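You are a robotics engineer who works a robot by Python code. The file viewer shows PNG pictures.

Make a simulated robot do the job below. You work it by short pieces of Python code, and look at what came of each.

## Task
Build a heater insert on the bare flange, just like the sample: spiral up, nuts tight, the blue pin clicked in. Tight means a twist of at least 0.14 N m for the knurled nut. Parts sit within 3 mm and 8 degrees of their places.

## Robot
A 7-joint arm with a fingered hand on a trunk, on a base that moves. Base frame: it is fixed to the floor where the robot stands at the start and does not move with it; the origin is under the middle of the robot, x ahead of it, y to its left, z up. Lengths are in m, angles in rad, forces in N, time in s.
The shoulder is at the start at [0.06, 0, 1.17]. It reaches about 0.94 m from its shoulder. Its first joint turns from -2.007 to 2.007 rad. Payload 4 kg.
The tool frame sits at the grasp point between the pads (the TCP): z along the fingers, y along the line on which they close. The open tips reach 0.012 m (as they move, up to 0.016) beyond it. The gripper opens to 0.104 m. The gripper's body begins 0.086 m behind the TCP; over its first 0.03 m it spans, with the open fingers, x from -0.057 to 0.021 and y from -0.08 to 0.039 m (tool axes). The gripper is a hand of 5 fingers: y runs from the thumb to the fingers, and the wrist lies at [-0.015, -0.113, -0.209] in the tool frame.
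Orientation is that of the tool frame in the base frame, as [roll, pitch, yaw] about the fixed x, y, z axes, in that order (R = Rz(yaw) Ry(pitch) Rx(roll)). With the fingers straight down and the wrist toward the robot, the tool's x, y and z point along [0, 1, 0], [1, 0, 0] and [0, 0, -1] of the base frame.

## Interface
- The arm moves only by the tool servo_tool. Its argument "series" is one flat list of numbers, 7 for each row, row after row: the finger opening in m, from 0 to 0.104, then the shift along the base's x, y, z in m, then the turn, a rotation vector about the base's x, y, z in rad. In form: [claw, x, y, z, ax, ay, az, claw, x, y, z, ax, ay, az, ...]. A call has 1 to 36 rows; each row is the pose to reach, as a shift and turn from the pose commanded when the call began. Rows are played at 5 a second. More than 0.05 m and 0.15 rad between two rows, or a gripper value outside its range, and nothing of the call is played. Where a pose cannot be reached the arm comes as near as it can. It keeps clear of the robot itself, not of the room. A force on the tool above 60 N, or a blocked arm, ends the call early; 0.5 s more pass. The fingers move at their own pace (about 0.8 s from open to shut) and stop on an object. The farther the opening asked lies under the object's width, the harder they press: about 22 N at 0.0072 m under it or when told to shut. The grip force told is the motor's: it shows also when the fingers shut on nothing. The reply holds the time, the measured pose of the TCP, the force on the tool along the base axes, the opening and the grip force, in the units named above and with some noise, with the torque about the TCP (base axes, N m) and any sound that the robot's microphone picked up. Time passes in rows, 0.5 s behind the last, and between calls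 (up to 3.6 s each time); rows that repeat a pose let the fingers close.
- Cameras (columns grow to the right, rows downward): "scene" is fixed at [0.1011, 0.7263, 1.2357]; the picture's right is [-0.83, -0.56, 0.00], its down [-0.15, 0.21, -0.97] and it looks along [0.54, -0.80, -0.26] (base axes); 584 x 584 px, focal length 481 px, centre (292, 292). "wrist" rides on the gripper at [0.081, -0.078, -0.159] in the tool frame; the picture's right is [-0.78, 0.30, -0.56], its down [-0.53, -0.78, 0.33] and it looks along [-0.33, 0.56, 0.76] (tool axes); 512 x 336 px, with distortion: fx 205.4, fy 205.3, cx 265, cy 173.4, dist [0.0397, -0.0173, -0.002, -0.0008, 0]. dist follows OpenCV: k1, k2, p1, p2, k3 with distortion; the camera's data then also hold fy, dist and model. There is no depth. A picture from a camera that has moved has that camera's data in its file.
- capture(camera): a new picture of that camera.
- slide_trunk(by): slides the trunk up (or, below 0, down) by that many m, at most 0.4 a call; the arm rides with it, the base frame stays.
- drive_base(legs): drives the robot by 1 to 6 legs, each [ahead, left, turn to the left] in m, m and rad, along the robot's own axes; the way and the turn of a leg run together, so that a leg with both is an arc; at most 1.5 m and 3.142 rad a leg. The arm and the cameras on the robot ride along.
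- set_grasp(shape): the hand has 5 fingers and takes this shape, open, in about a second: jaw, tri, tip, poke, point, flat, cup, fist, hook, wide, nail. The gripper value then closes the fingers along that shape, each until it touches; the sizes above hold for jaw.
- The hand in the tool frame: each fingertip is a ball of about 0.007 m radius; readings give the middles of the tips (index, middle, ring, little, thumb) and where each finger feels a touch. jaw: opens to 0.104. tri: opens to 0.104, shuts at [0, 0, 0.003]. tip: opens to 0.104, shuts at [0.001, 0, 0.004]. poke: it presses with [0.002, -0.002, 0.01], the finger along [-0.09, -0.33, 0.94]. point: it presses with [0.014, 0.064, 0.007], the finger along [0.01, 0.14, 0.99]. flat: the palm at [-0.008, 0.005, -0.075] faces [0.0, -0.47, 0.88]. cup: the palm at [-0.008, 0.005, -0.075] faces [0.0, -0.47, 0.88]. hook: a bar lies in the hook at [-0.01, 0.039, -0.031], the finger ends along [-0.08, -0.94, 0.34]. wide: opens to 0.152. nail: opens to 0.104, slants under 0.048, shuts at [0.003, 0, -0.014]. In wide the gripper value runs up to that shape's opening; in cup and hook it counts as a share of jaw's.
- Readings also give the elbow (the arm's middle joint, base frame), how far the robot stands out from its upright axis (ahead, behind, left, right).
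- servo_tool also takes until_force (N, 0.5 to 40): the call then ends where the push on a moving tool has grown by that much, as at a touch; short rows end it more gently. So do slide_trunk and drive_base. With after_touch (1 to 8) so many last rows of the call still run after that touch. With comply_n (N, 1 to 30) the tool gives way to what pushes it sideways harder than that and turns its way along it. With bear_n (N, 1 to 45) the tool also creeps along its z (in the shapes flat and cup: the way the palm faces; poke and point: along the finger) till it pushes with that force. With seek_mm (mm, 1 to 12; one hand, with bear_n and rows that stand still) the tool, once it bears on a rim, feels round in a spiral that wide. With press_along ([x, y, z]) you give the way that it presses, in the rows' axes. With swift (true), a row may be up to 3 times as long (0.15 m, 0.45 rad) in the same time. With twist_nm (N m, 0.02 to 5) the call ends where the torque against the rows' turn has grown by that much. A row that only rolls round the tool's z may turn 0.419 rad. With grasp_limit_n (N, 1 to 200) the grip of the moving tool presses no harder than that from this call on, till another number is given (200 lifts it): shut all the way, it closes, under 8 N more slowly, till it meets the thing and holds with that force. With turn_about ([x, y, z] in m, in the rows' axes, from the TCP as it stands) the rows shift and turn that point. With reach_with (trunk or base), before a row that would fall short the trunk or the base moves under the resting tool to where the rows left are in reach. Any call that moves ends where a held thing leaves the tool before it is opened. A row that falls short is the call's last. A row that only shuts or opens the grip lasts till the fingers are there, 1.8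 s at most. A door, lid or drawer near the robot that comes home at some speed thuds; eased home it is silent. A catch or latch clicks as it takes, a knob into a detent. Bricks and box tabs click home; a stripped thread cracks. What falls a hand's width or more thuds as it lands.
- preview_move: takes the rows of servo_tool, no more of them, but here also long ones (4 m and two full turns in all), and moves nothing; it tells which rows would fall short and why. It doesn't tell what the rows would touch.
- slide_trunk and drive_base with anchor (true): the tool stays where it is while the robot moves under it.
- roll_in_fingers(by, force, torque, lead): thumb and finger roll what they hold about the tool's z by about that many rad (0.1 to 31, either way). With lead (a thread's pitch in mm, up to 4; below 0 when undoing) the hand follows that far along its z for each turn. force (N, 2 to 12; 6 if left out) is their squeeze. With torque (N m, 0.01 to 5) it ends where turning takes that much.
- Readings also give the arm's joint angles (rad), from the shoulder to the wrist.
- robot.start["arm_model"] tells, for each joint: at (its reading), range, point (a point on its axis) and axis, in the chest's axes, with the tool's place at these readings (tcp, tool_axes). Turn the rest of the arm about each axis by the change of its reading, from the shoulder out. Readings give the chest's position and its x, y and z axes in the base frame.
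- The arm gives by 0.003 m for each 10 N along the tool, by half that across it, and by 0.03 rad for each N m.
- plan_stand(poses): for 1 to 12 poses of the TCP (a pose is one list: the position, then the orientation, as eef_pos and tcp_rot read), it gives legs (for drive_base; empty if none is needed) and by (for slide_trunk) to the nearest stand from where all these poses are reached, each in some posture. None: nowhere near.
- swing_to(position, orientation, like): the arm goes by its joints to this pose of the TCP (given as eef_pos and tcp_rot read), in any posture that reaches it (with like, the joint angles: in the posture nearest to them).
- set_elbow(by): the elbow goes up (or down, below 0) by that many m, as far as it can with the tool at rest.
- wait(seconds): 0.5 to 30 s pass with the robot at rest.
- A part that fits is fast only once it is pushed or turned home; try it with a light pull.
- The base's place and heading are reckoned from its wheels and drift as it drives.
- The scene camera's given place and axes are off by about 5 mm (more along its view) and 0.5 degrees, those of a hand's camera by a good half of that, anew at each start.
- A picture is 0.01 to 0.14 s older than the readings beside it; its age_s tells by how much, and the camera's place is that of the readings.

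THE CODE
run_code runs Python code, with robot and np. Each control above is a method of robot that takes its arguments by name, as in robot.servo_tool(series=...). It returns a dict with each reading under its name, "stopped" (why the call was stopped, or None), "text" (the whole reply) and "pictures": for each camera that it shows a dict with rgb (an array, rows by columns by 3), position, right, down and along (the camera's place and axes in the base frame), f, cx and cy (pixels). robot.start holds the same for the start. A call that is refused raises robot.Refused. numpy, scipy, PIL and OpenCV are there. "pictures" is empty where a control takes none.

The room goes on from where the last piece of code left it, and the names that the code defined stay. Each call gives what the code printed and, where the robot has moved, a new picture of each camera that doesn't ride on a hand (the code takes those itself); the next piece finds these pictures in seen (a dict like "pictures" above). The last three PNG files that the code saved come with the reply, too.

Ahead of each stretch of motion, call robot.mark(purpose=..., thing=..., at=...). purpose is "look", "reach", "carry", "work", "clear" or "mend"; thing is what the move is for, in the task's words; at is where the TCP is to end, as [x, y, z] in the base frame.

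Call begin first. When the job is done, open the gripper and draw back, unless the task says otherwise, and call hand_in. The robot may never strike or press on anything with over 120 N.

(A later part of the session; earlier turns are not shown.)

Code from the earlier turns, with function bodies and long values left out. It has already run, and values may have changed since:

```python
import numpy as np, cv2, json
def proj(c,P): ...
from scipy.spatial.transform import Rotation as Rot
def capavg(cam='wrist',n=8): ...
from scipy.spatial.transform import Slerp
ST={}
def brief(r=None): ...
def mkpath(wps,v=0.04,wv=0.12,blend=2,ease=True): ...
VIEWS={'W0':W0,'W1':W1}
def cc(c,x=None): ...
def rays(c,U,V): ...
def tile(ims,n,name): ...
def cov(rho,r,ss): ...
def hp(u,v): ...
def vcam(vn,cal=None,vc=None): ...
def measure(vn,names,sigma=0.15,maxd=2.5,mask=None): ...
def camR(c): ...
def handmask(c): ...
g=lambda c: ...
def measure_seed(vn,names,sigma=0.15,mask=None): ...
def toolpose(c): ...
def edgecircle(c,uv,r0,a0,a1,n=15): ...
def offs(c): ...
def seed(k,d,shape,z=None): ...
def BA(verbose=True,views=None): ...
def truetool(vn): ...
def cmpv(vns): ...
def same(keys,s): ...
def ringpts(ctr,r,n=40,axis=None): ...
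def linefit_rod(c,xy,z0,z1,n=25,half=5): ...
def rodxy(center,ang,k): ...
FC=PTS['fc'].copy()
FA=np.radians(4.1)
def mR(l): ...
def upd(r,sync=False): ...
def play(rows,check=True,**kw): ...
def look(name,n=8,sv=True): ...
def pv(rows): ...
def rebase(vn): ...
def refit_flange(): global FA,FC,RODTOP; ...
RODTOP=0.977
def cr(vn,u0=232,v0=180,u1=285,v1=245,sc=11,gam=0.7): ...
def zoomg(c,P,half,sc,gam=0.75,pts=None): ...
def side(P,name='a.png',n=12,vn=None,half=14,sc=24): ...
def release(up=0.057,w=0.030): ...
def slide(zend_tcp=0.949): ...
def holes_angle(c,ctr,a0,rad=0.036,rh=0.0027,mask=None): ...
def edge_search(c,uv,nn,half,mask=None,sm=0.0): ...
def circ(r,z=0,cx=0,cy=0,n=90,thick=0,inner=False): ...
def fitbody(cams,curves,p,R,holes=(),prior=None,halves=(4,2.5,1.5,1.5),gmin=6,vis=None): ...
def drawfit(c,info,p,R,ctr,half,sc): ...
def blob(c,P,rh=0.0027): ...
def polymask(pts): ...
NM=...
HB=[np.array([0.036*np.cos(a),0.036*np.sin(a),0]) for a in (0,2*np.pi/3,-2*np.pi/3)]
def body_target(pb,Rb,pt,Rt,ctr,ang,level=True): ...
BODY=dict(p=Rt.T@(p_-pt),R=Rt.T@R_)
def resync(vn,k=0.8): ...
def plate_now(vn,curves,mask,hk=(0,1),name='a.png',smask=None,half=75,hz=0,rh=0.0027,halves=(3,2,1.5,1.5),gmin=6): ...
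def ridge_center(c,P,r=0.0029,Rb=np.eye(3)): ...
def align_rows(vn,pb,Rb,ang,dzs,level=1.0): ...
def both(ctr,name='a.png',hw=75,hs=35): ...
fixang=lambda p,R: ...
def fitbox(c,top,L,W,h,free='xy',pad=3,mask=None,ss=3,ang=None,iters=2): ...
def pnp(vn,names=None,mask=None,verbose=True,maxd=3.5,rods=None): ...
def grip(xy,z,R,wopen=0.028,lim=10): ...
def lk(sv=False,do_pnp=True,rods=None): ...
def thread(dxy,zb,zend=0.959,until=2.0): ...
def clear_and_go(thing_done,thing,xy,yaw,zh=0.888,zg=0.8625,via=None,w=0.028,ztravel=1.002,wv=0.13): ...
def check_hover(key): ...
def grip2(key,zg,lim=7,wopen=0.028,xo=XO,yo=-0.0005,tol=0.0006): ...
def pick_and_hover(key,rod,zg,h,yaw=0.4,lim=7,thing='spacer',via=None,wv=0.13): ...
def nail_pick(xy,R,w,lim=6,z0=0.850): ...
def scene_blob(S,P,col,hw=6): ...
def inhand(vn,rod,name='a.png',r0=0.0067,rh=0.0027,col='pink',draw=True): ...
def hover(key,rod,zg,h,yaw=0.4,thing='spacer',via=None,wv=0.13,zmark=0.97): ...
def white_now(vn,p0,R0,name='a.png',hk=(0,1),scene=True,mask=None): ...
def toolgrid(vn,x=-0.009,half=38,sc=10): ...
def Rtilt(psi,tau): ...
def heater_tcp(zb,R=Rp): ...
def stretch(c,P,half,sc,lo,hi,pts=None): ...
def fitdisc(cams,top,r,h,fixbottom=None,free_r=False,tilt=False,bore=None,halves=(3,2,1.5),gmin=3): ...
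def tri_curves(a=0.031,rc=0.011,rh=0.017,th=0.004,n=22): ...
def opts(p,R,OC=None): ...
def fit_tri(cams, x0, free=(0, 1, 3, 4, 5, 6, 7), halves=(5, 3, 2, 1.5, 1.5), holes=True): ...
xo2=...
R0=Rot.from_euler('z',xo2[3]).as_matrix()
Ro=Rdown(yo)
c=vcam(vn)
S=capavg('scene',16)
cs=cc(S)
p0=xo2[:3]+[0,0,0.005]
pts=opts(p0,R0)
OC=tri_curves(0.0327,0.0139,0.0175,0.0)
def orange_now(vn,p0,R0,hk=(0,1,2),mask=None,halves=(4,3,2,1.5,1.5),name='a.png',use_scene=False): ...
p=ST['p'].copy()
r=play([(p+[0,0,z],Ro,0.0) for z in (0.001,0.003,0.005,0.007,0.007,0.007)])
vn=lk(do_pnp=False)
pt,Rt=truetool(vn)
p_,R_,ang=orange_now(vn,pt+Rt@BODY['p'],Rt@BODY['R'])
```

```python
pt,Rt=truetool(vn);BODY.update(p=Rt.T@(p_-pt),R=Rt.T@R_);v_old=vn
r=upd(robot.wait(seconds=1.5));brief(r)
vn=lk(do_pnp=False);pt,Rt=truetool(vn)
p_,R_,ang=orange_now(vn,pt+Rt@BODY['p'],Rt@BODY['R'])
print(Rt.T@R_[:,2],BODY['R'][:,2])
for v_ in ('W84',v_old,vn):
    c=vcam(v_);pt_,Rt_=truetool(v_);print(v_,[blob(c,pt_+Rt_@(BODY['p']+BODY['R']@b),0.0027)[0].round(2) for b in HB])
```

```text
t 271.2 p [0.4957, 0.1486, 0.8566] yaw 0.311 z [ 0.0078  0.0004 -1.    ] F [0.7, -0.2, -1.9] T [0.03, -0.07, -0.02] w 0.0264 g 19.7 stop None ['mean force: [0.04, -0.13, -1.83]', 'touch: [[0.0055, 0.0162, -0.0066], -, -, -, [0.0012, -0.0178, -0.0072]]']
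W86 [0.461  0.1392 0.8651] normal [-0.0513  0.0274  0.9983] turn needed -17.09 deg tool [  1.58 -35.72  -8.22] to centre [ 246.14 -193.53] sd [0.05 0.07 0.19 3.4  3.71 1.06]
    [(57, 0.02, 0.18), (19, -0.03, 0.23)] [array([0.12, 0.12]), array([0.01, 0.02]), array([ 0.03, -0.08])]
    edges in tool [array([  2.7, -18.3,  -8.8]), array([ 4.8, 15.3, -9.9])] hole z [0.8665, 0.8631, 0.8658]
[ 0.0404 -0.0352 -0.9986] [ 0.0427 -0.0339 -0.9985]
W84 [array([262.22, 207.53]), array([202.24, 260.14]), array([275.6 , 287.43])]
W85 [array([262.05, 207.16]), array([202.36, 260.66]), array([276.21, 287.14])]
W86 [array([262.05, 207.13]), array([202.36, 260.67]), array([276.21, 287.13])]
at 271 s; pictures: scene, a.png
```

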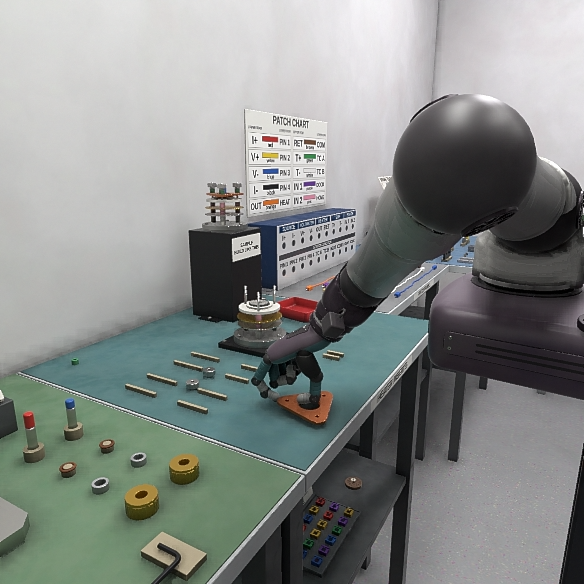

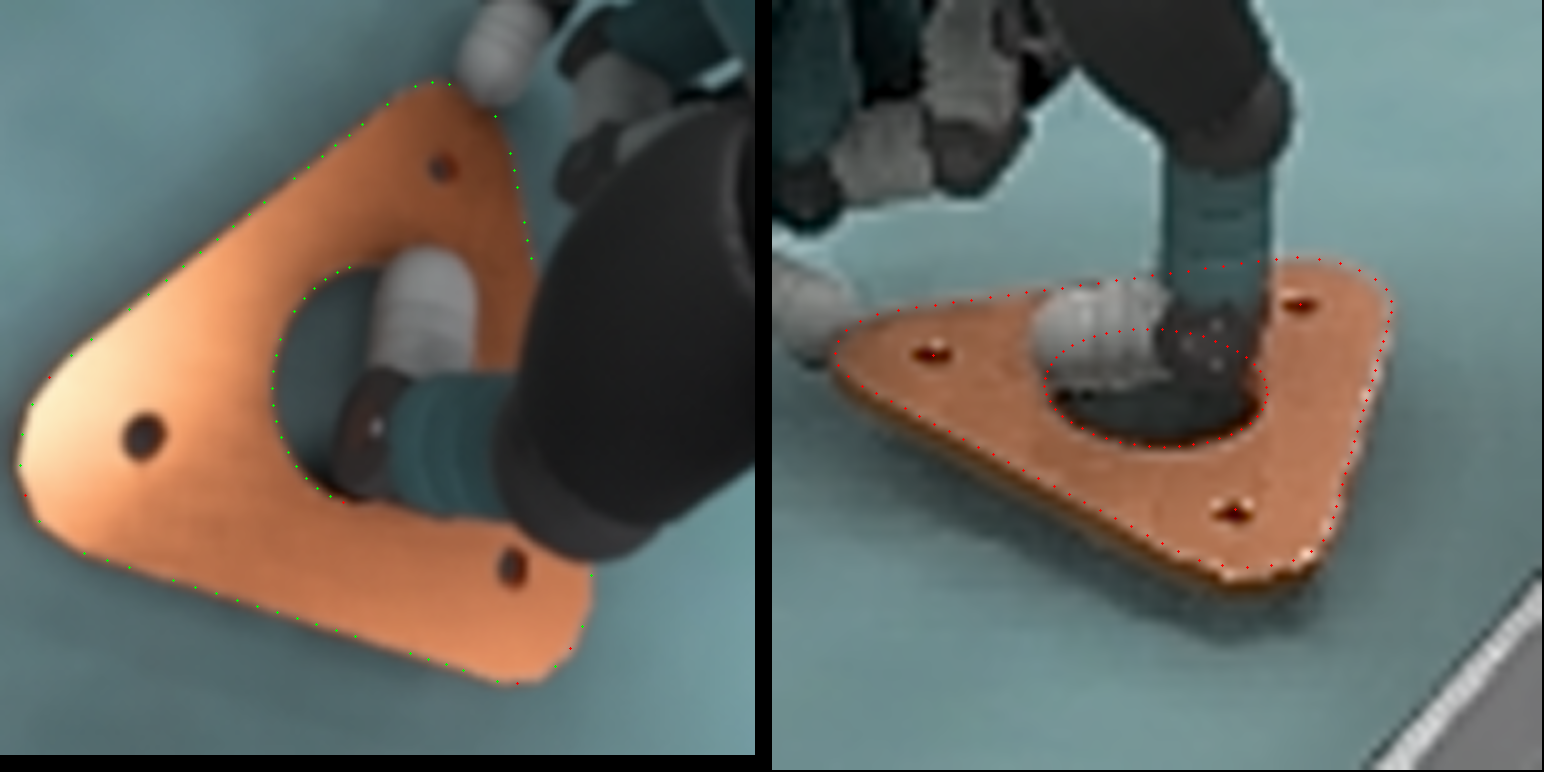

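```python
BODY.update(p=Rt.T@(p_-pt),R=Rt.T@R_)
tp,tR,D=body_target(p_,R_,pt,Rt,np.r_[FC[:2],RODTOP+0.007+0.004],FA,level=True)
tp_=ST['p']+(tp-pt);tR_=D@ST['R'];print(tp_,tR_)
p0=ST['p'].copy()
Rm=Slerp([0,1],Rot.from_matrix([ST['R'],tR_]))
L=lambda f,z:np.r_[p0[:2]+f*(tp_[:2]-p0[:2]),z]
rows=mkpath([(L(0.02,p0[2]+0.025),Rm(0.03).as_matrix(),0.0,0.012),(L(0.25,0.95),Rm(0.3).as_matrix(),0.0,0.022),(L(0.52,tp_[2]+0.010),Rm(0.65).as_matrix(),0.0,0.022),(tp_+[0,0,0.003],tR_,0.0,0.02),(tp_,tR_,0.0,0.004)],v=0.02,wv=0.06,blend=3)
rods=np.array([rodxy(FC,FA,k) for k in 'BLR'])
for r_ in rows:
    pb=r_[0]+r_[1]@BODY['p'];Rb=r_[1]@BODY['R'];P=np.vstack([OC[0]['P']@Rb.T+pb,r_[0]+r_[1]@[0.005,0.058,-0.02]])
    print(r_[0].round(4),'under %.4f'%(P[:,2].min()-0.004),'dist %.3f'%np.linalg.norm(P[:,None,:2]-rods[None],axis=2).min())
pv(rows)
```

```text
[ 0.7429 -0.0547  0.9789] [[-0.0081  0.9991 -0.041 ]
 [ 0.9991  0.0098  0.0412]
 [ 0.0416 -0.0407 -0.9983]]
[0.4963 0.1487 0.8598] under 0.8613 dist 0.239
[0.4974 0.1478 0.8654] under 0.8669 dist 0.237
[0.5005 0.1452 0.8746] under 0.8762 dist 0.233
[0.5071 0.1398 0.8872] under 0.8890 dist 0.224
[0.5165 0.132  0.9009] under 0.9028 dist 0.212
[0.5284 0.1222 0.9153] under 0.9174 dist 0.196
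[0.5406 0.1121 0.9297] under 0.9321 dist 0.180
[0.5535 0.1015 0.9428] under 0.9455 dist 0.163
[0.5673 0.0901 0.9543] under 0.9573 dist 0.146
[0.5818 0.0781 0.9641] under 0.9675 dist 0.127
[0.5969 0.0657 0.9729] under 0.9766 dist 0.109
[0.612  0.0532 0.9806] under 0.9846 dist 0.092
[0.6271 0.0408 0.9854] under 0.9897 dist 0.076
[0.6422 0.0284 0.9874] under 0.9920 dist 0.057
[0.6572 0.016  0.9869] under 0.9917 dist 0.038
[0.6723 0.0036 0.986 ] under 0.9910 dist 0.019
[ 0.6873 -0.0089  0.9851] under 0.9903 dist 0.001
[ 0.7023 -0.0213  0.9843] under 0.9896 dist 0.018
[ 0.7174 -0.0337  0.9834] under 0.9889 dist 0.016
[ 0.7301 -0.0442  0.982 ] under 0.9875 dist 0.001
[ 0.7385 -0.0511  0.9807] under 0.9861 dist 0.009
[ 0.7425 -0.0543  0.9796] under 0.9850 dist 0.014
[ 0.7429 -0.0547  0.9789] under 0.9843 dist 0.014
23 every row is in reach
fingertips at the last pose, as now bent (base frame): [[0.763, -0.052, 0.991], [0.743, -0.066, 1.037], [0.741, -0.083, 1.044], [0.74, -0.095, 1.048], [0.72, -0.054, 0.994]]
at 271 s; pictures: scene
```

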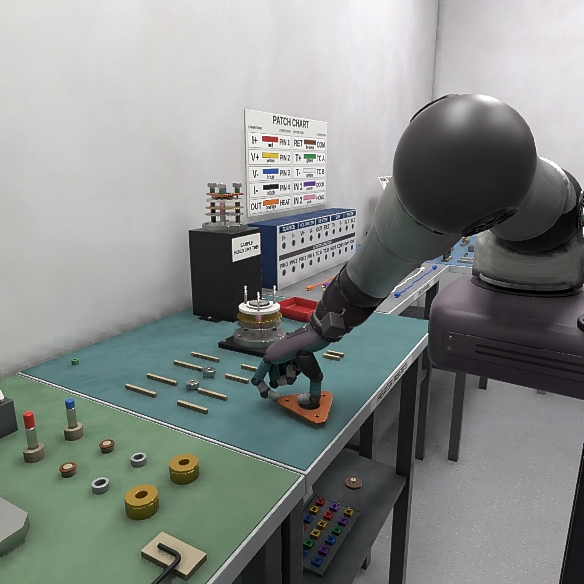

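```python
r=play(rows+[rows[-1]])
print(r['fingertips'],r.get('touch'))
vn=lk(sv=True,do_pnp=False);pnp(vn,mask=NM);pt,Rt=truetool(vn)
p_,R_,ang=orange_now(vn,pt+Rt@BODY['p'],Rt@BODY['R'])
print(Rt.T@R_[:,2],BODY['R'][:,2],BODY['p']*1e3)
```

```text
t 276.1 p [0.7434, -0.0546, 0.9781] yaw 0.018 z [-0.0342  0.0384 -0.9987] F [0.2, -0.2, -2.0] T [-0.02, -0.05, 0.02] w 0.0263 g 19.7 stop None ['touch: [[0.0043, 0.016, -0.0071], -, -, -, [0.0023, -0.0174, -0.0071]]', "joints allow a turn about the tool's z of: [3.142, -2.793]"]
   read-cmd [ 0.5  0.1 -0.8] q [-0.661, 1.216, -1.321, 1.758, 1.88, 1.047, -1.264] chest z 1.1738
[[0.0022, 0.0195, -0.0137], [-0.0088, -0.0023, -0.0578], [-0.0251, -0.004, -0.066], [-0.0372, -0.0052, -0.07], [0.0024, -0.0231, -0.0136]] [[0.0043, 0.016, -0.0071], None, None, None, [0.0023, -0.0174, -0.0071]]
W87 n 7 med 0.05 bad [] rods [] true [ 0.7431 -0.0547  0.9786] -read [-0.3 -0.1  0.5] -cmd [ 0.2  0.  -0.2] [-1.3 -6.3  6.1]
W87 [ 0.7078 -0.054   0.9872] normal [-0.0157  0.1679  0.9857] turn needed -0.88 deg tool [  1.5  -35.51  -7.35] to centre [-0.65 -0.33] sd [0.04 0.08 0.26 6.99 5.57 2.18]
    [(49, -0.02, 0.21), (14, -0.18, 0.43)] [array([ 0.79, -0.63]), array([0.02, 0.1 ]), array([1.63, 0.84])]
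    edges in tool [array([  2.8, -18.1,  -7.9]), array([ 5.3, 15.4, -9. ])] hole z [0.9873, 0.982, 0.9925]
[ 0.2076 -0.0469 -0.9771] [ 0.0404 -0.0352 -0.9986] [  1.5778 -35.7164  -8.2174]
at 276 s; pictures: scene, w.png, a.png
```

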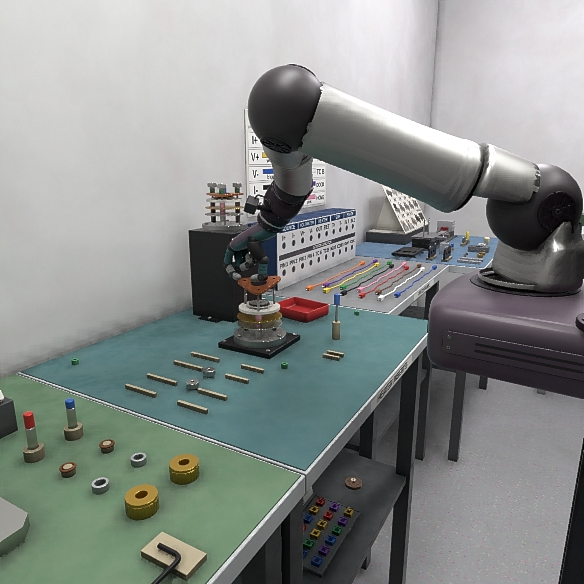

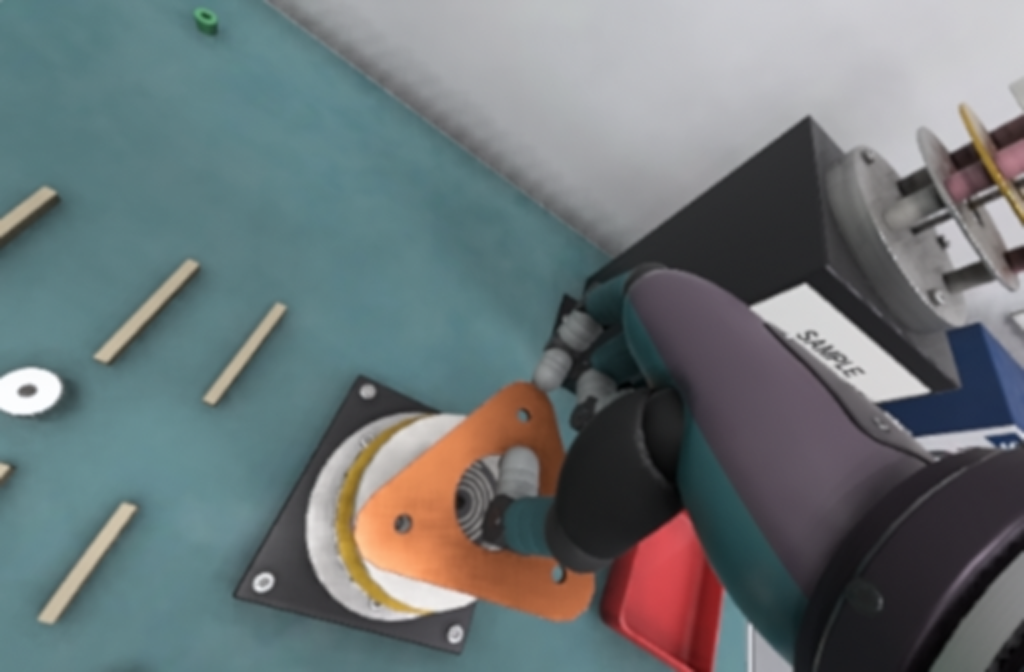

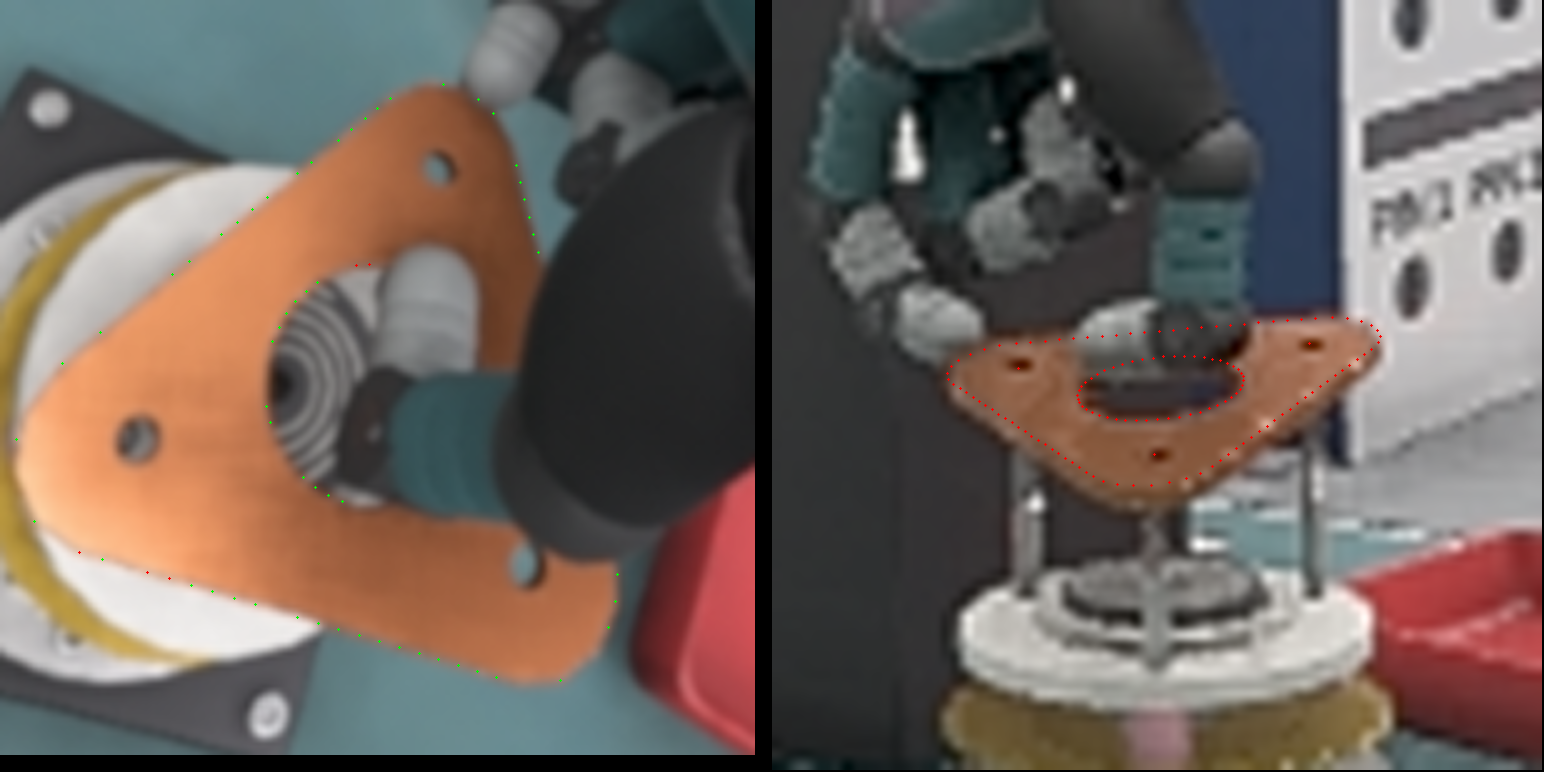

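```python
def chan(c,w):
    d={k:v for k,v in c.items() if k!='spl'};g=c['f32']@np.array(w,float);d['f32']=np.repeat(g[...,None],3,2)/np.sqrt(3);return d
OH=[circ(0.0028,0,b[0],b[1],n=16,inner=True) for b in HB]
def orange_now(vn,p0,R0,mask=None,halves=(3,2,1.5,1.25,1.25),name='a.png',hk=(0,1,2),ws=0.7):
    c=vcam(vn);pt,Rt=truetool(vn);mask=NM if mask is None else mask
    if 'S' not in VIEWS[vn]: VIEWS[vn]['S']=capavg('scene',16)
    cs=cc(VIEWS[vn]['S']);co=chan(c,[1,0,-1]);cso=chan(cs,[1,0,-1])
    cur=[dict(OC[0],only=0),dict(OC[1],only=0)]+[dict(OH[k],only=0) for k in hk]
    if ws: cur+=[dict(OC[0],only=1,far=True)]
    p_,R_,info=fitbody([(co,mask,1),(cso,None,ws)],cur,p0,R0,halves=halves,gmin=12)
    ang=np.arctan2(R_[1,0],R_[0,0]);da=(FA-ang+np.pi/3)%(2*np.pi/3)-np.pi/3
    print(vn,p_,'normal',R_[:,2],'turn needed %.2f deg'%np.degrees(da),'tool',(Rt.T@(p_-pt)*1e3).round(2),'n tool',Rt.T@R_[:,2],'to centre',((FC[:2]-p_[:2])*1e3).round(2),'sd',(info['sd']*1e3).round(2))
    print('   ',[(len(r_),round(float(np.median(r_)),2),round(float(np.std(r_)),2)) for r_ in info['res'] if len(r_)])
    print('    edges in tool',[(Rt.T@(p_+R_@b-pt)*1e3).round(1) for b in ([0.0175,0,0],[0.0511,0,0])])
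    print('    hole undersides - rod tips',[((p_+R_@(b-[0,0,0.004])-np.r_[rodxy(FC,FA,k),RODTOP])*1e3).round(1) for b,k in zip(HB,'BLR')])
    pts=np.vstack([opts(p_,R_)]+[h['P'][::2]@R_.T+p_ for h in OH]+[[np.r_[rodxy(FC,FA,k),RODTOP] for k in 'BLR']])
    tile([zoomg(c,p_,75,5,pts=pts),zoomg(cs,p_-[0,0,0.01],30,13,pts=np.vstack([opts(p_,R_)]+[[np.r_[rodxy(FC,FA,k),RODTOP] for k in 'BLR']]))],2,name)
    return p_,R_,ang+da
pa,Ra,ang=orange_now(vn,p_,R_,ws=0)
p_,R_,ang=orange_now(vn,p_,R_)
```

```text
W87 [ 0.7079 -0.0545  0.9863] normal [-0.0293  0.166   0.9857] turn needed -1.07 deg tool [  0.97 -35.36  -6.44] n tool [ 0.2059 -0.0605 -0.9767] to centre [-0.77  0.17] sd [0.04 0.06 0.2  6.41 4.66 1.58]
    [(46, 0.0, 0.16), (18, -0.02, 0.05), (8, -0.04, 0.1), (13, 0.03, 0.1), (6, 0.11, 0.08)]
    edges in tool [array([  2.3, -17.9,  -7.2]), array([ 5. , 15.5, -8.7])]
    hole undersides - rod tips [array([ 0.8, -0.2,  5.9]), array([ 0.5, -1.7, -0.1]), array([ 1.4, -0.7, 10.3])]
W87 [ 0.708  -0.0545  0.9863] normal [-0.0298  0.1728  0.9845] turn needed -1.14 deg tool [  0.98 -35.33  -6.46] n tool [ 0.2127 -0.0609 -0.9752] to centre [-0.8   0.16] sd [0.05 0.07 0.22 6.75 5.21 1.8 ]
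    [(42, 0.0, 0.16), (18, -0.02, 0.06), (8, -0.04, 0.07), (13, 0.06, 0.09), (7, 0.29, 0.29), (6, -0.2, 0.12)]
    edges in tool [array([  2.4, -17.9,  -7.2]), array([ 5.1, 15.6, -8.7])]
    hole undersides - rod tips [array([ 0.9, -0.1,  5.9]), array([ 0.5, -1.7, -0.3]), array([ 1.5, -0.7, 10.6])]
at 276 s; pictures: a.png
```

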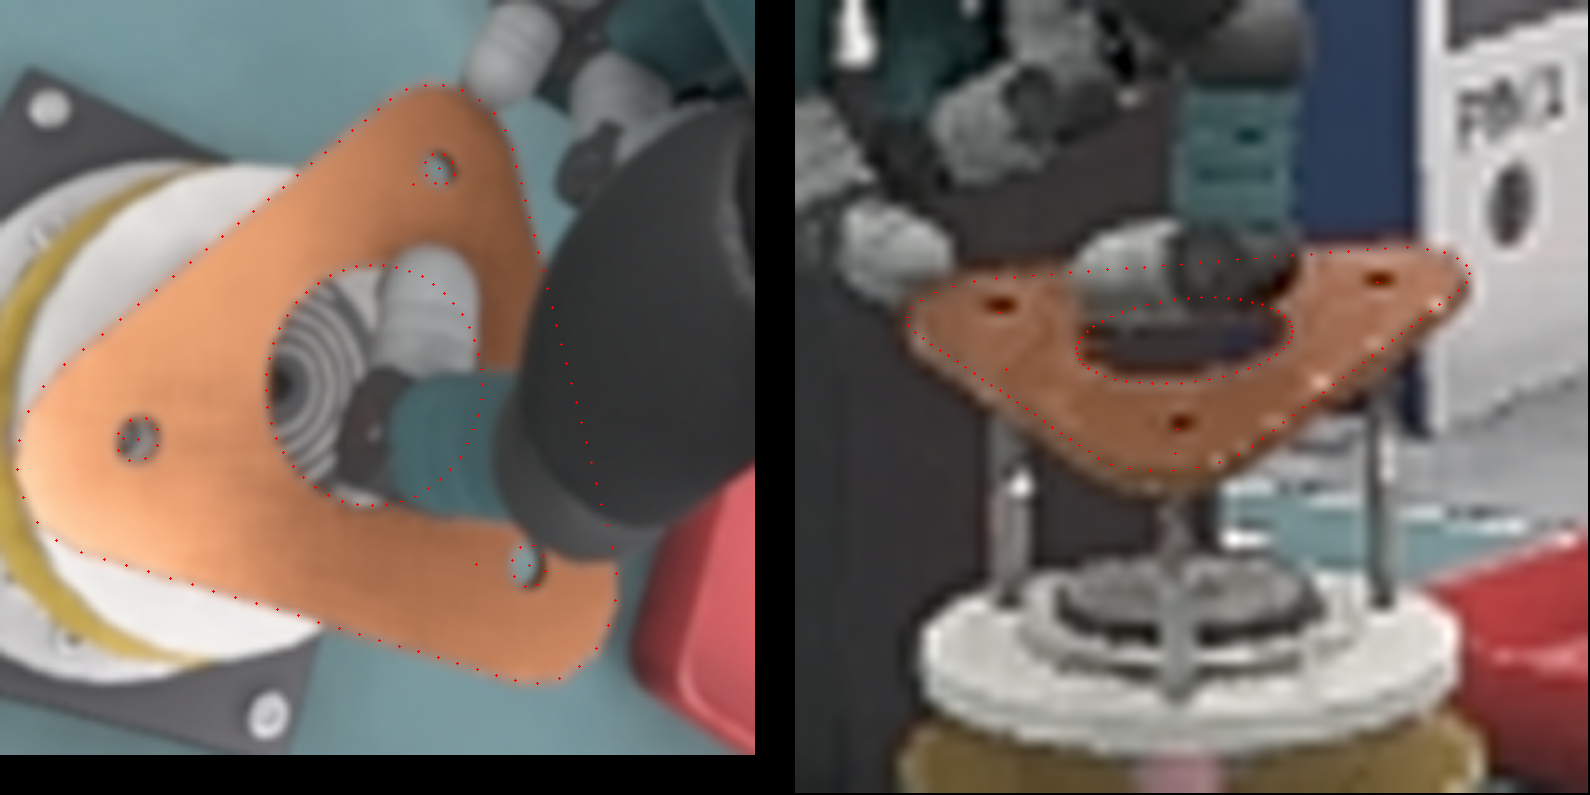

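```python
p=ST['p'].copy();R=ST['R']
rows=[(p+[-0.0002*k/4,-0.0006*k/4,-0.0012*k],R,0.0) for k in range(1,5)];rows+=[rows[-1]]
r=play(rows,until_force=2.5)
if r['stopped']: ST['p'][:2]=rows[-1][0][:2]
print(r['fingertips'],r.get('touch'))
pt0,Rt0=truetool(vn);pb=Rt0.T@(p_-pt0);Rb=Rt0.T@R_
vn=lk(do_pnp=False);pnp(vn,mask=NM);pt,Rt=truetool(vn)
c=vcam(vn);VIEWS[vn]['S']=capavg('scene',16);cs=cc(VIEWS[vn]['S'])
pg=pt+Rt@pb;Rg=Rot.from_euler('z',np.arctan2(R_[1,0],R_[0,0])).as_matrix()
tile([zoomg(c,pg,75,5,pts=opts(pg,Rg)),zoomg(cs,pg-[0,0,0.01],30,13,pts=opts(pg,Rg))],2,'a.png')
```

```text
t 277.4 p [0.742, -0.055, 0.9743] yaw 0.016 z [-0.0341  0.0385 -0.9987] F [0.3, -0.2, -0.8] T [0.0, -0.05, -0.03] w 0.026 g 20.0 stop None ['touch: [[0.005, 0.016, -0.0073], -, -, -, [0.0022, -0.0164, -0.0069]]', "joints allow a turn about the tool's z of: [3.142, -2.793]"]
   read-cmd [-0.7  0.3  0.2] q [-0.658, 1.222, -1.312, 1.758, 1.89, 1.042, -1.272] chest z 1.1738
[[0.0022, 0.0195, -0.0137], [-0.0088, -0.0023, -0.0578], [-0.0251, -0.004, -0.066], [-0.0372, -0.0052, -0.07], [0.0024, -0.0231, -0.0136]] [[0.005, 0.016, -0.0073], None, None, None, [0.0022, -0.0164, -0.0069]]
W88 n 6 med 0.10 bad [] rods [] true [ 0.743  -0.055   0.9741] -read [ 1.  -0.  -0.2] -cmd [0.3 0.2 0. ] [-2.4 -6.3  5.3]
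at 277 s; pictures: scene, a.png
```

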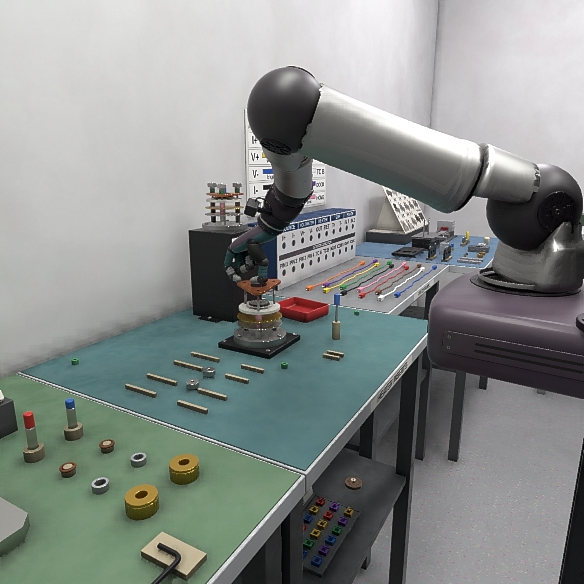

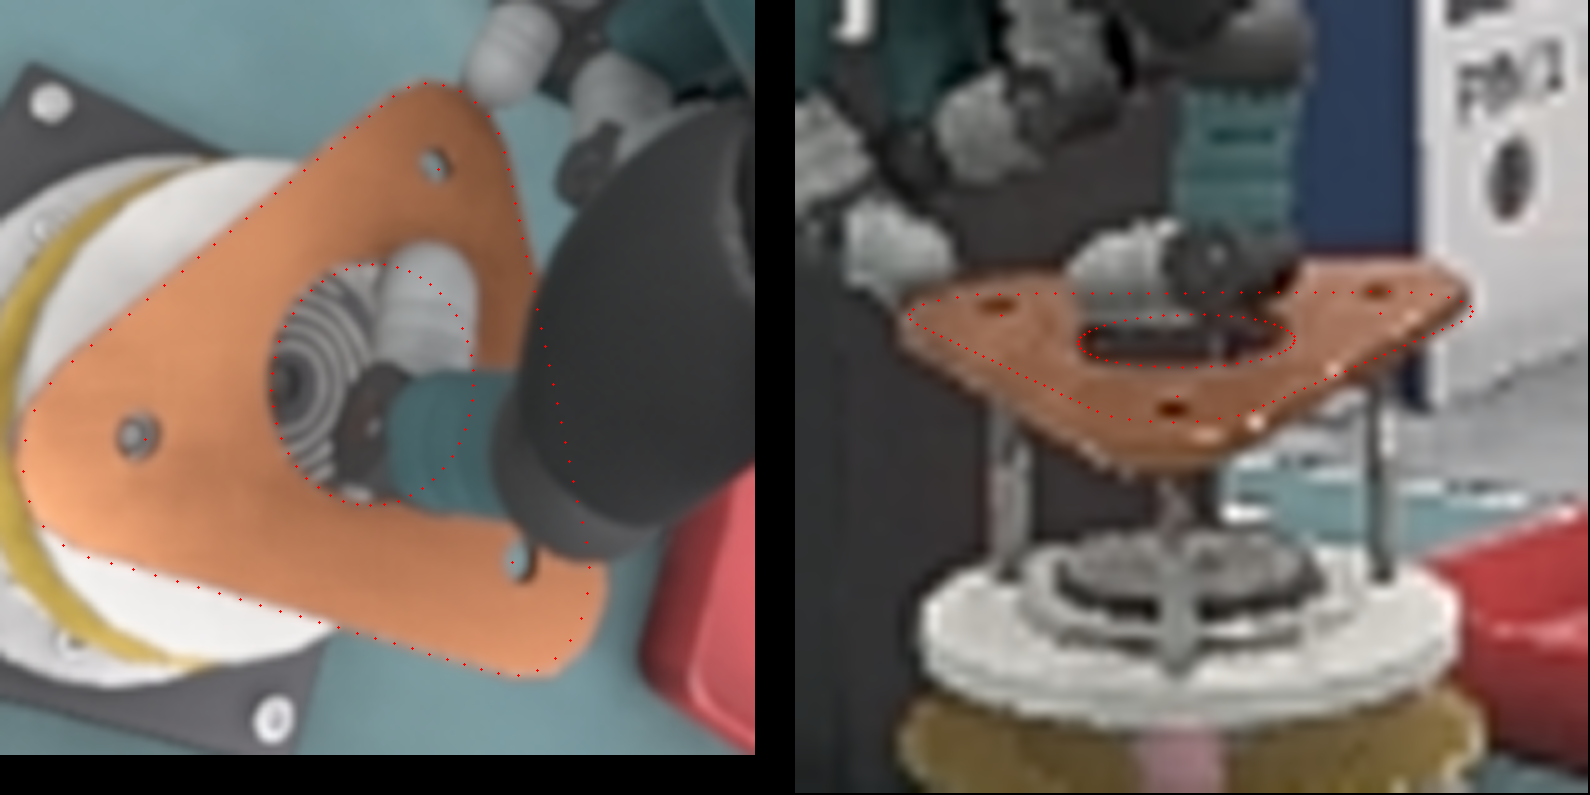

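```python
Rg2=Rot.from_rotvec([-0.11,0,0]).as_matrix()@Rg
p_,R_,ang=orange_now(vn,pg+[0,0,0.001],Rg2,halves=(4,3,2,1.5,1.25,1.25),ws=0)
```

```text
W88 [ 0.7082 -0.0543  0.982 ] normal [-0.0051  0.1031  0.9947] turn needed -1.08 deg tool [  1.51 -35.    -6.68] n tool [ 0.142  -0.0378 -0.9892] to centre [-1.04 -0.02] sd [0.05 0.08 0.25 6.14 4.39 1.63]
    [(49, 0.01, 0.17), (16, 0.02, 0.12), (6, -0.04, 0.19), (12, 0.06, 0.1), (5, 0.14, 0.13)]
    edges in tool [array([  2.9, -17.6,  -7.2]), array([ 5.5, 15.9, -8. ])]
    hole undersides - rod tips [array([1. , 0.3, 0.9]), array([ 0.5, -0.9, -2.1]), array([ 1.7, -0.5,  4.4])]
at 277 s; pictures: a.png
```

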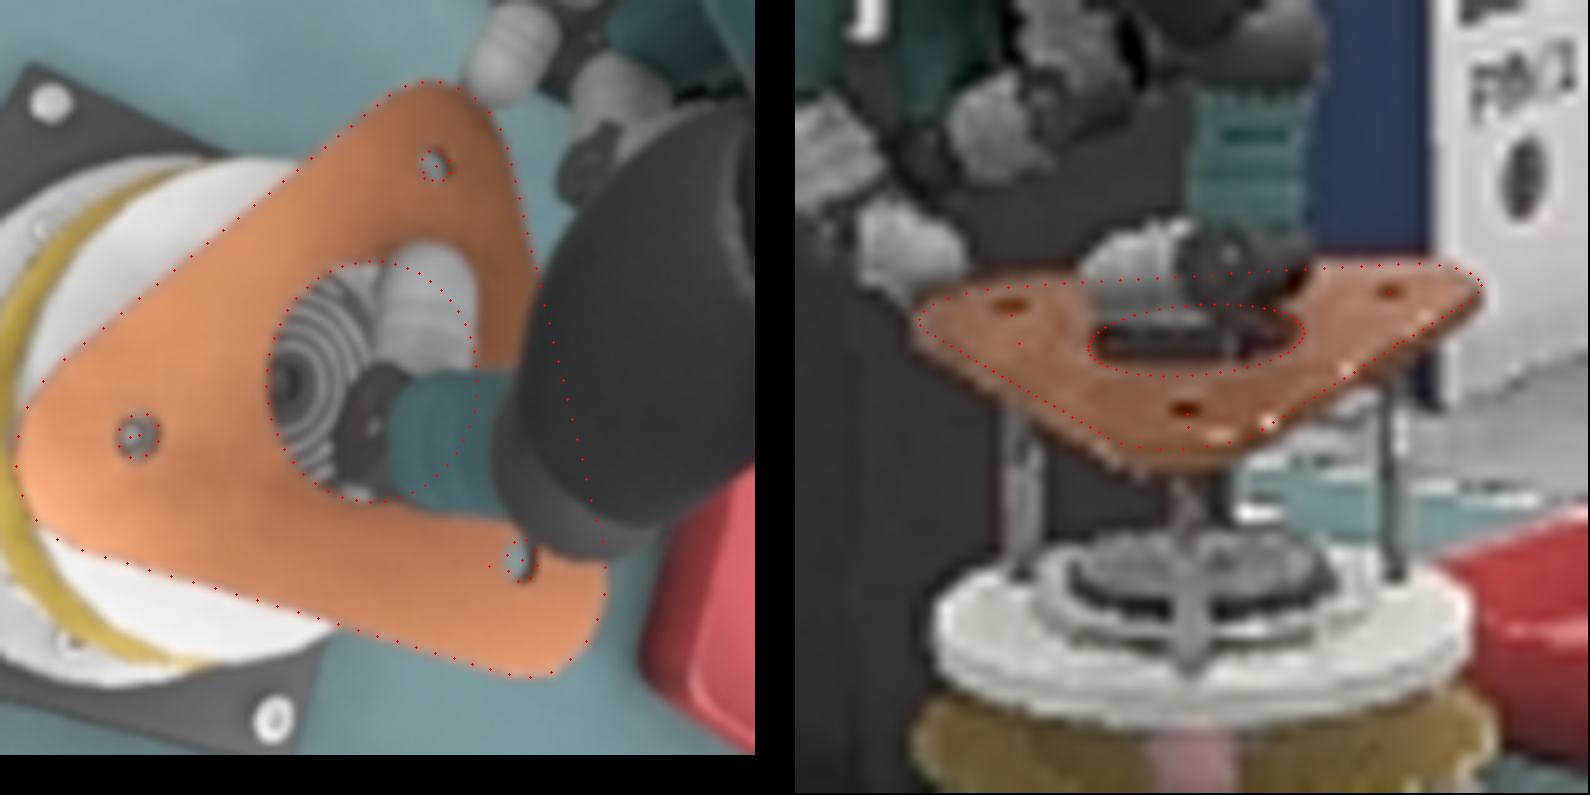

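```python
def align_rows2(vn,pb,Rb,ang,dzs,levels,fs=None,extra=(0,0)):
    pt,Rt=truetool(vn);a0=np.arctan2(Rb[1,0],Rb[0,0]);tl=Rot.align_vectors([[0,0,1]],[Rb[:,2]])[0].as_rotvec();rows=[]
    BODY.update(p=Rt.T@(pb-pt),R=Rt.T@Rb);fs=fs or [1]*len(dzs)
    for z,l,f in zip(dzs,levels,fs):
        D=Rot.from_euler('z',f*(ang-a0)).as_matrix()@Rot.from_rotvec(l*tl).as_matrix()
        tp=np.r_[pb[:2]+f*(FC[:2]+extra-pb[:2]),pb[2]]+D@(pt-pb)
        rows.append((ST['p']+tp-pt+[0,0,z],D@ST['R'],0.0))
    return rows
rows=align_rows2(vn,p_,R_,ang,[0,-0.0006,-0.0016,-0.0028,-0.004,-0.0053,-0.0066,-0.008],[0,0.05,0.15,0.3,0.45,0.6,0.6,0.6],fs=[0.7,1,1,1,1,1,1,1],extra=(0,0.0002))
r=play(rows,until_force=3)
if r['stopped']: ST['p'][:2]=rows[-1][0][:2]
print(r['fingertips'],r.get('touch'))
vn=lk(do_pnp=False);pnp(vn,mask=NM);pt,Rt=truetool(vn)
p_,R_,ang=orange_now(vn,pt+Rt@BODY['p'],Rt@BODY['R'],halves=(4,3,2,1.5,1.25,1.25),ws=0,hk=())
```

```text
t 279.6 p [0.7419, -0.0554, 0.9662] yaw -0.000 z [-0.0362  0.1019 -0.9941] F [0.0, -0.4, -1.5] T [-0.03, -0.08, -0.03] w 0.0259 g 20.0 stop None ['touch: [[0.0055, 0.0169, -0.0068], -, -, -, [0.0035, -0.0183, -0.0069]]', "joints allow a turn about the tool's z of: [3.316, -2.618]"]
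   read-cmd [ 0.3 -0.2  0.3] q [-0.625, 1.223, -1.286, 1.756, 1.918, 1.073, -1.264] chest z 1.1715
[[0.0022, 0.0195, -0.0137], [-0.0088, -0.0023, -0.0578], [-0.0251, -0.004, -0.066], [-0.0372, -0.0052, -0.07], [0.0024, -0.0231, -0.0136]] [[0.0055, 0.0169, -0.0068], None, None, None, [0.0035, -0.0183, -0.0069]]
W89 n 8 med 0.11 bad ['nut1'] rods [] true [ 0.7416 -0.0553  0.966 ] -read [-0.3  0.1 -0.2] -cmd [ 0.1 -0.1  0. ] [-2.3 -9.2  2.7]
W89 [ 0.7069 -0.0548  0.9742] normal [0.0023 0.0383 0.9993] turn needed -0.35 deg tool [  1.09 -34.96  -6.96] n tool [ 0.1393 -0.0317 -0.9897] to centre [0.22 0.47] sd [0.05 0.07 0.24 6.2  4.43 2.09]
    [(50, 0.02, 0.17), (18, -0.02, 0.08)]
    edges in tool [array([  2.6, -17.5,  -7.3]), array([ 5.5, 15.9, -8. ])]
    hole undersides - rod tips [array([-0.2, -0.4, -7. ]), array([-0.4, -0.8, -7.9]), array([-0. , -0.7, -5.5])]
at 280 s; pictures: scene, a.png
```

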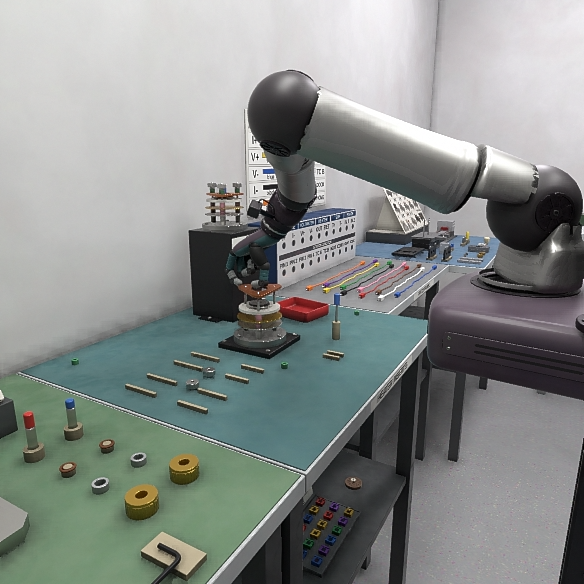

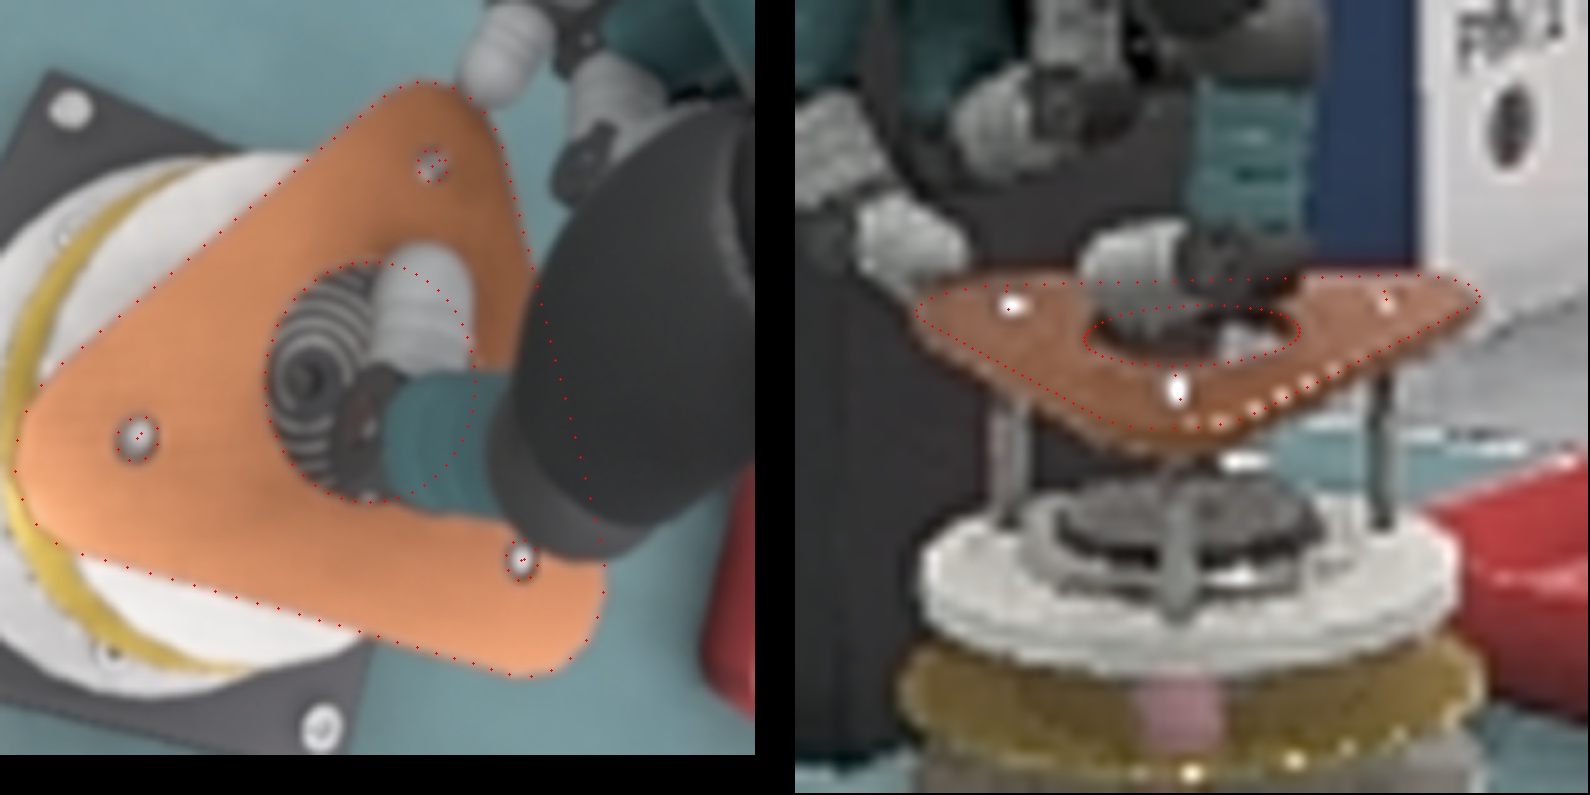

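```python
dz=[-0.002,-0.005,-0.008,-0.011,-0.013,-0.015,-0.017,-0.0195,-0.022,-0.024,-0.0255,-0.0265]
rows=align_rows2(vn,p_,R_,ang,dz,[0.3,0.6,0.9]+[0.9]*9,fs=[0.5]+[0.9]*11)
r=play(rows,until_force=2.5)
if r['stopped']: ST['p'][:2]=rows[-1][0][:2]
print(r['fingertips'],r.get('touch'))
vn=lk(do_pnp=False);pnp(vn,mask=NM);pt,Rt=truetool(vn)
c=vcam(vn);VIEWS[vn]['S']=capavg('scene',16);cs=cc(VIEWS[vn]['S'])
pg=pt+Rt@BODY['p'];Rg=Rt@BODY['R'];print(pg)
tile([zoomg(c,pg,75,5,pts=opts(pg,Rg)),zoomg(cs,pg-[0,0,0.0],30,13,pts=opts(pg,Rg))],2,'a.png')
```

```text
t 281.6 p [0.7419, -0.0538, 0.9532] yaw -0.007 z [-0.033   0.1379 -0.9899] F [-1.1, -0.7, -0.9] T [0.01, -0.09, 0.0] w 0.0261 g 20.0 stop stopped in row 8: the force on the tool changed by as much as was asked; the commanded pose now lies on the row's line, as far along as the tool got ['touch: [[0.0051, 0.0167, -0.0062], -, -, -, [0.0034, -0.0181, -0.0073]]', "joints allow a turn about the tool's z of: [3.316, -2.618]", "stopped in row 8: the force on the tool changed by as much as was asked; the commanded pose now lies on the row's line, as far along as the tool got"]
   read-cmd [0. 0. 0.] q [-0.595, 1.234, -1.244, 1.752, 1.955, 1.077, -1.283] chest z 1.1715
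[[0.0022, 0.0195, -0.0137], [-0.0088, -0.0023, -0.0578], [-0.0251, -0.004, -0.066], [-0.0372, -0.0052, -0.07], [0.0024, -0.0231, -0.0136]] [[0.0051, 0.0167, -0.0062], None, None, None, [0.0034, -0.0181, -0.0073]]
W90 n 7 med 0.09 bad [] rods [] true [ 0.7418 -0.0543  0.9522] -read [-0.1 -0.5 -1. ] -cmd [ 0.1  0.4 -1. ] [-1.3 -9.9  1.7]
[ 0.7071 -0.0539  0.9603]
at 282 s; pictures: scene, a.png
```

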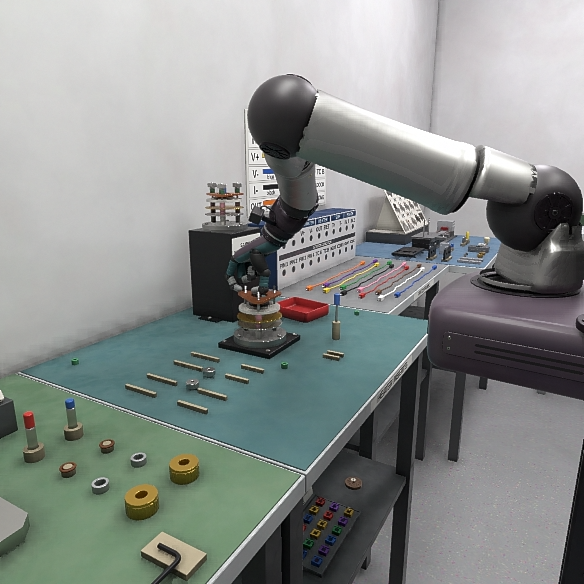

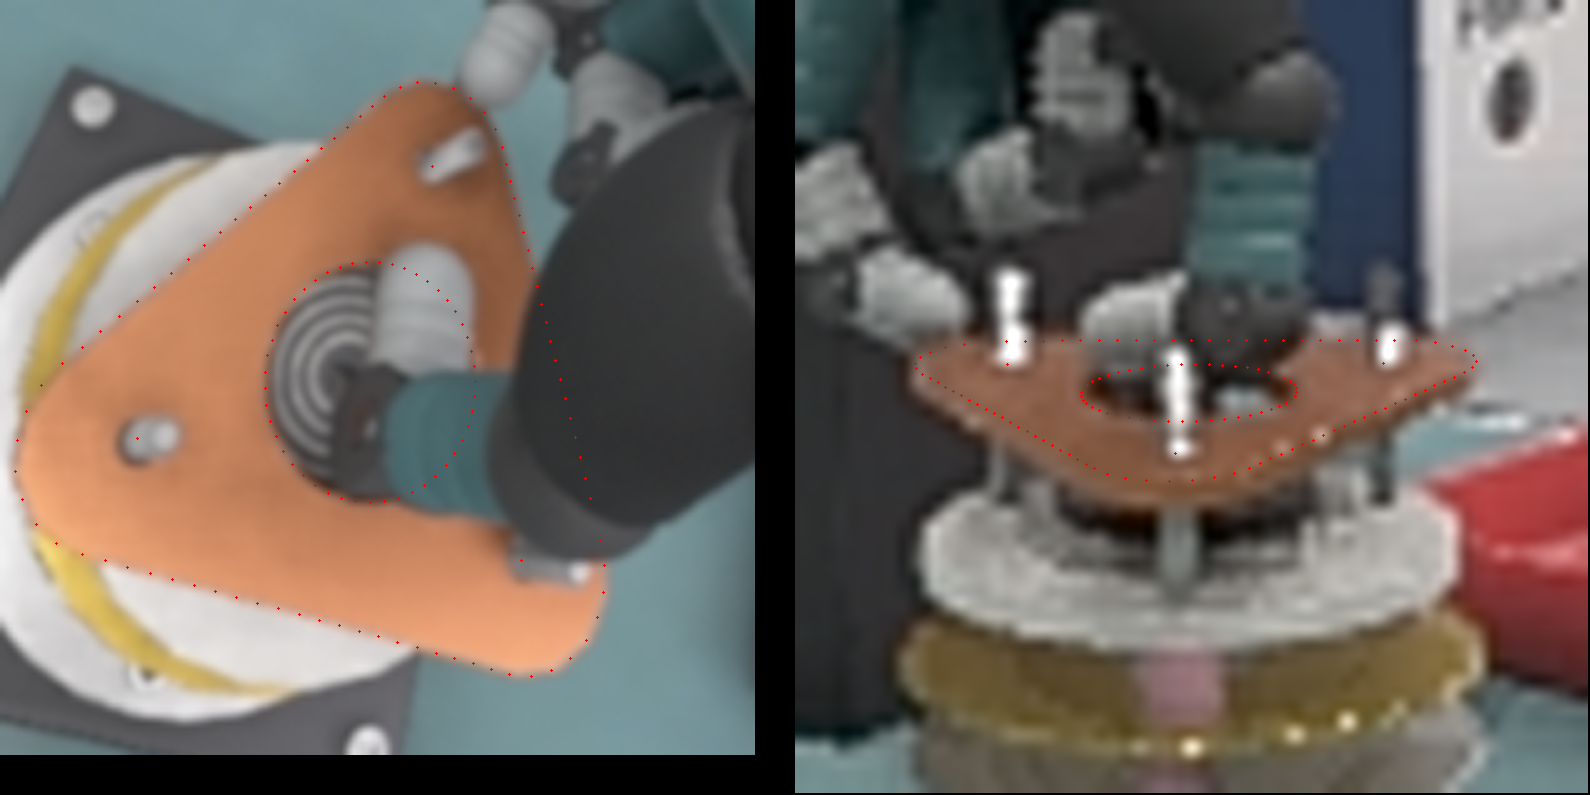

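```python
p=ST['p'].copy();R=ST['R']
robot.mark(purpose='clear',thing='orange triangle plate',at=[float(p[0]),float(p[1]),0.99])
r=play([(p+[0,0,0.0005],R,0.036),(p+[0,0,0.002],R,0.036)])
vn=lk(do_pnp=False);pnp(vn,mask=NM);pt,Rt=truetool(vn)
c=vcam(vn);VIEWS[vn]['S']=capavg('scene',16);cs=cc(VIEWS[vn]['S'])
pg=np.r_[FC[:2],0.948];Rg=Rot.from_euler('z',FA).as_matrix()
tile([zoomg(c,pg,75,5,pts=opts(pg,Rg)),zoomg(cs,pg-[0,0,0.0],30,13,pts=opts(pg,Rg))],2,'a.png')
```

```text
t 283.2 p [0.7418, -0.0539, 0.9547] yaw -0.008 z [-0.0338  0.1379 -0.9899] F [0.0, 0.3, -0.9] T [0.01, 0.02, -0.03] w 0.0368 g 0.1 stop None ["joints allow a turn about the tool's z of: [3.316, -2.618]"]
   read-cmd [ 0.   0.8 -0.5] q [-0.597, 1.229, -1.248, 1.754, 1.948, 1.079, -1.279] chest z 1.1715
W91 n 8 med 0.07 bad ['nut1'] rods [] true [ 0.7412 -0.054   0.9544] -read [-0.6 -0.1 -0.3] -cmd [-0.5  0.7 -0.8] [-0.9 -8.2  2.6]
at 283 s; pictures: scene, a.png
```

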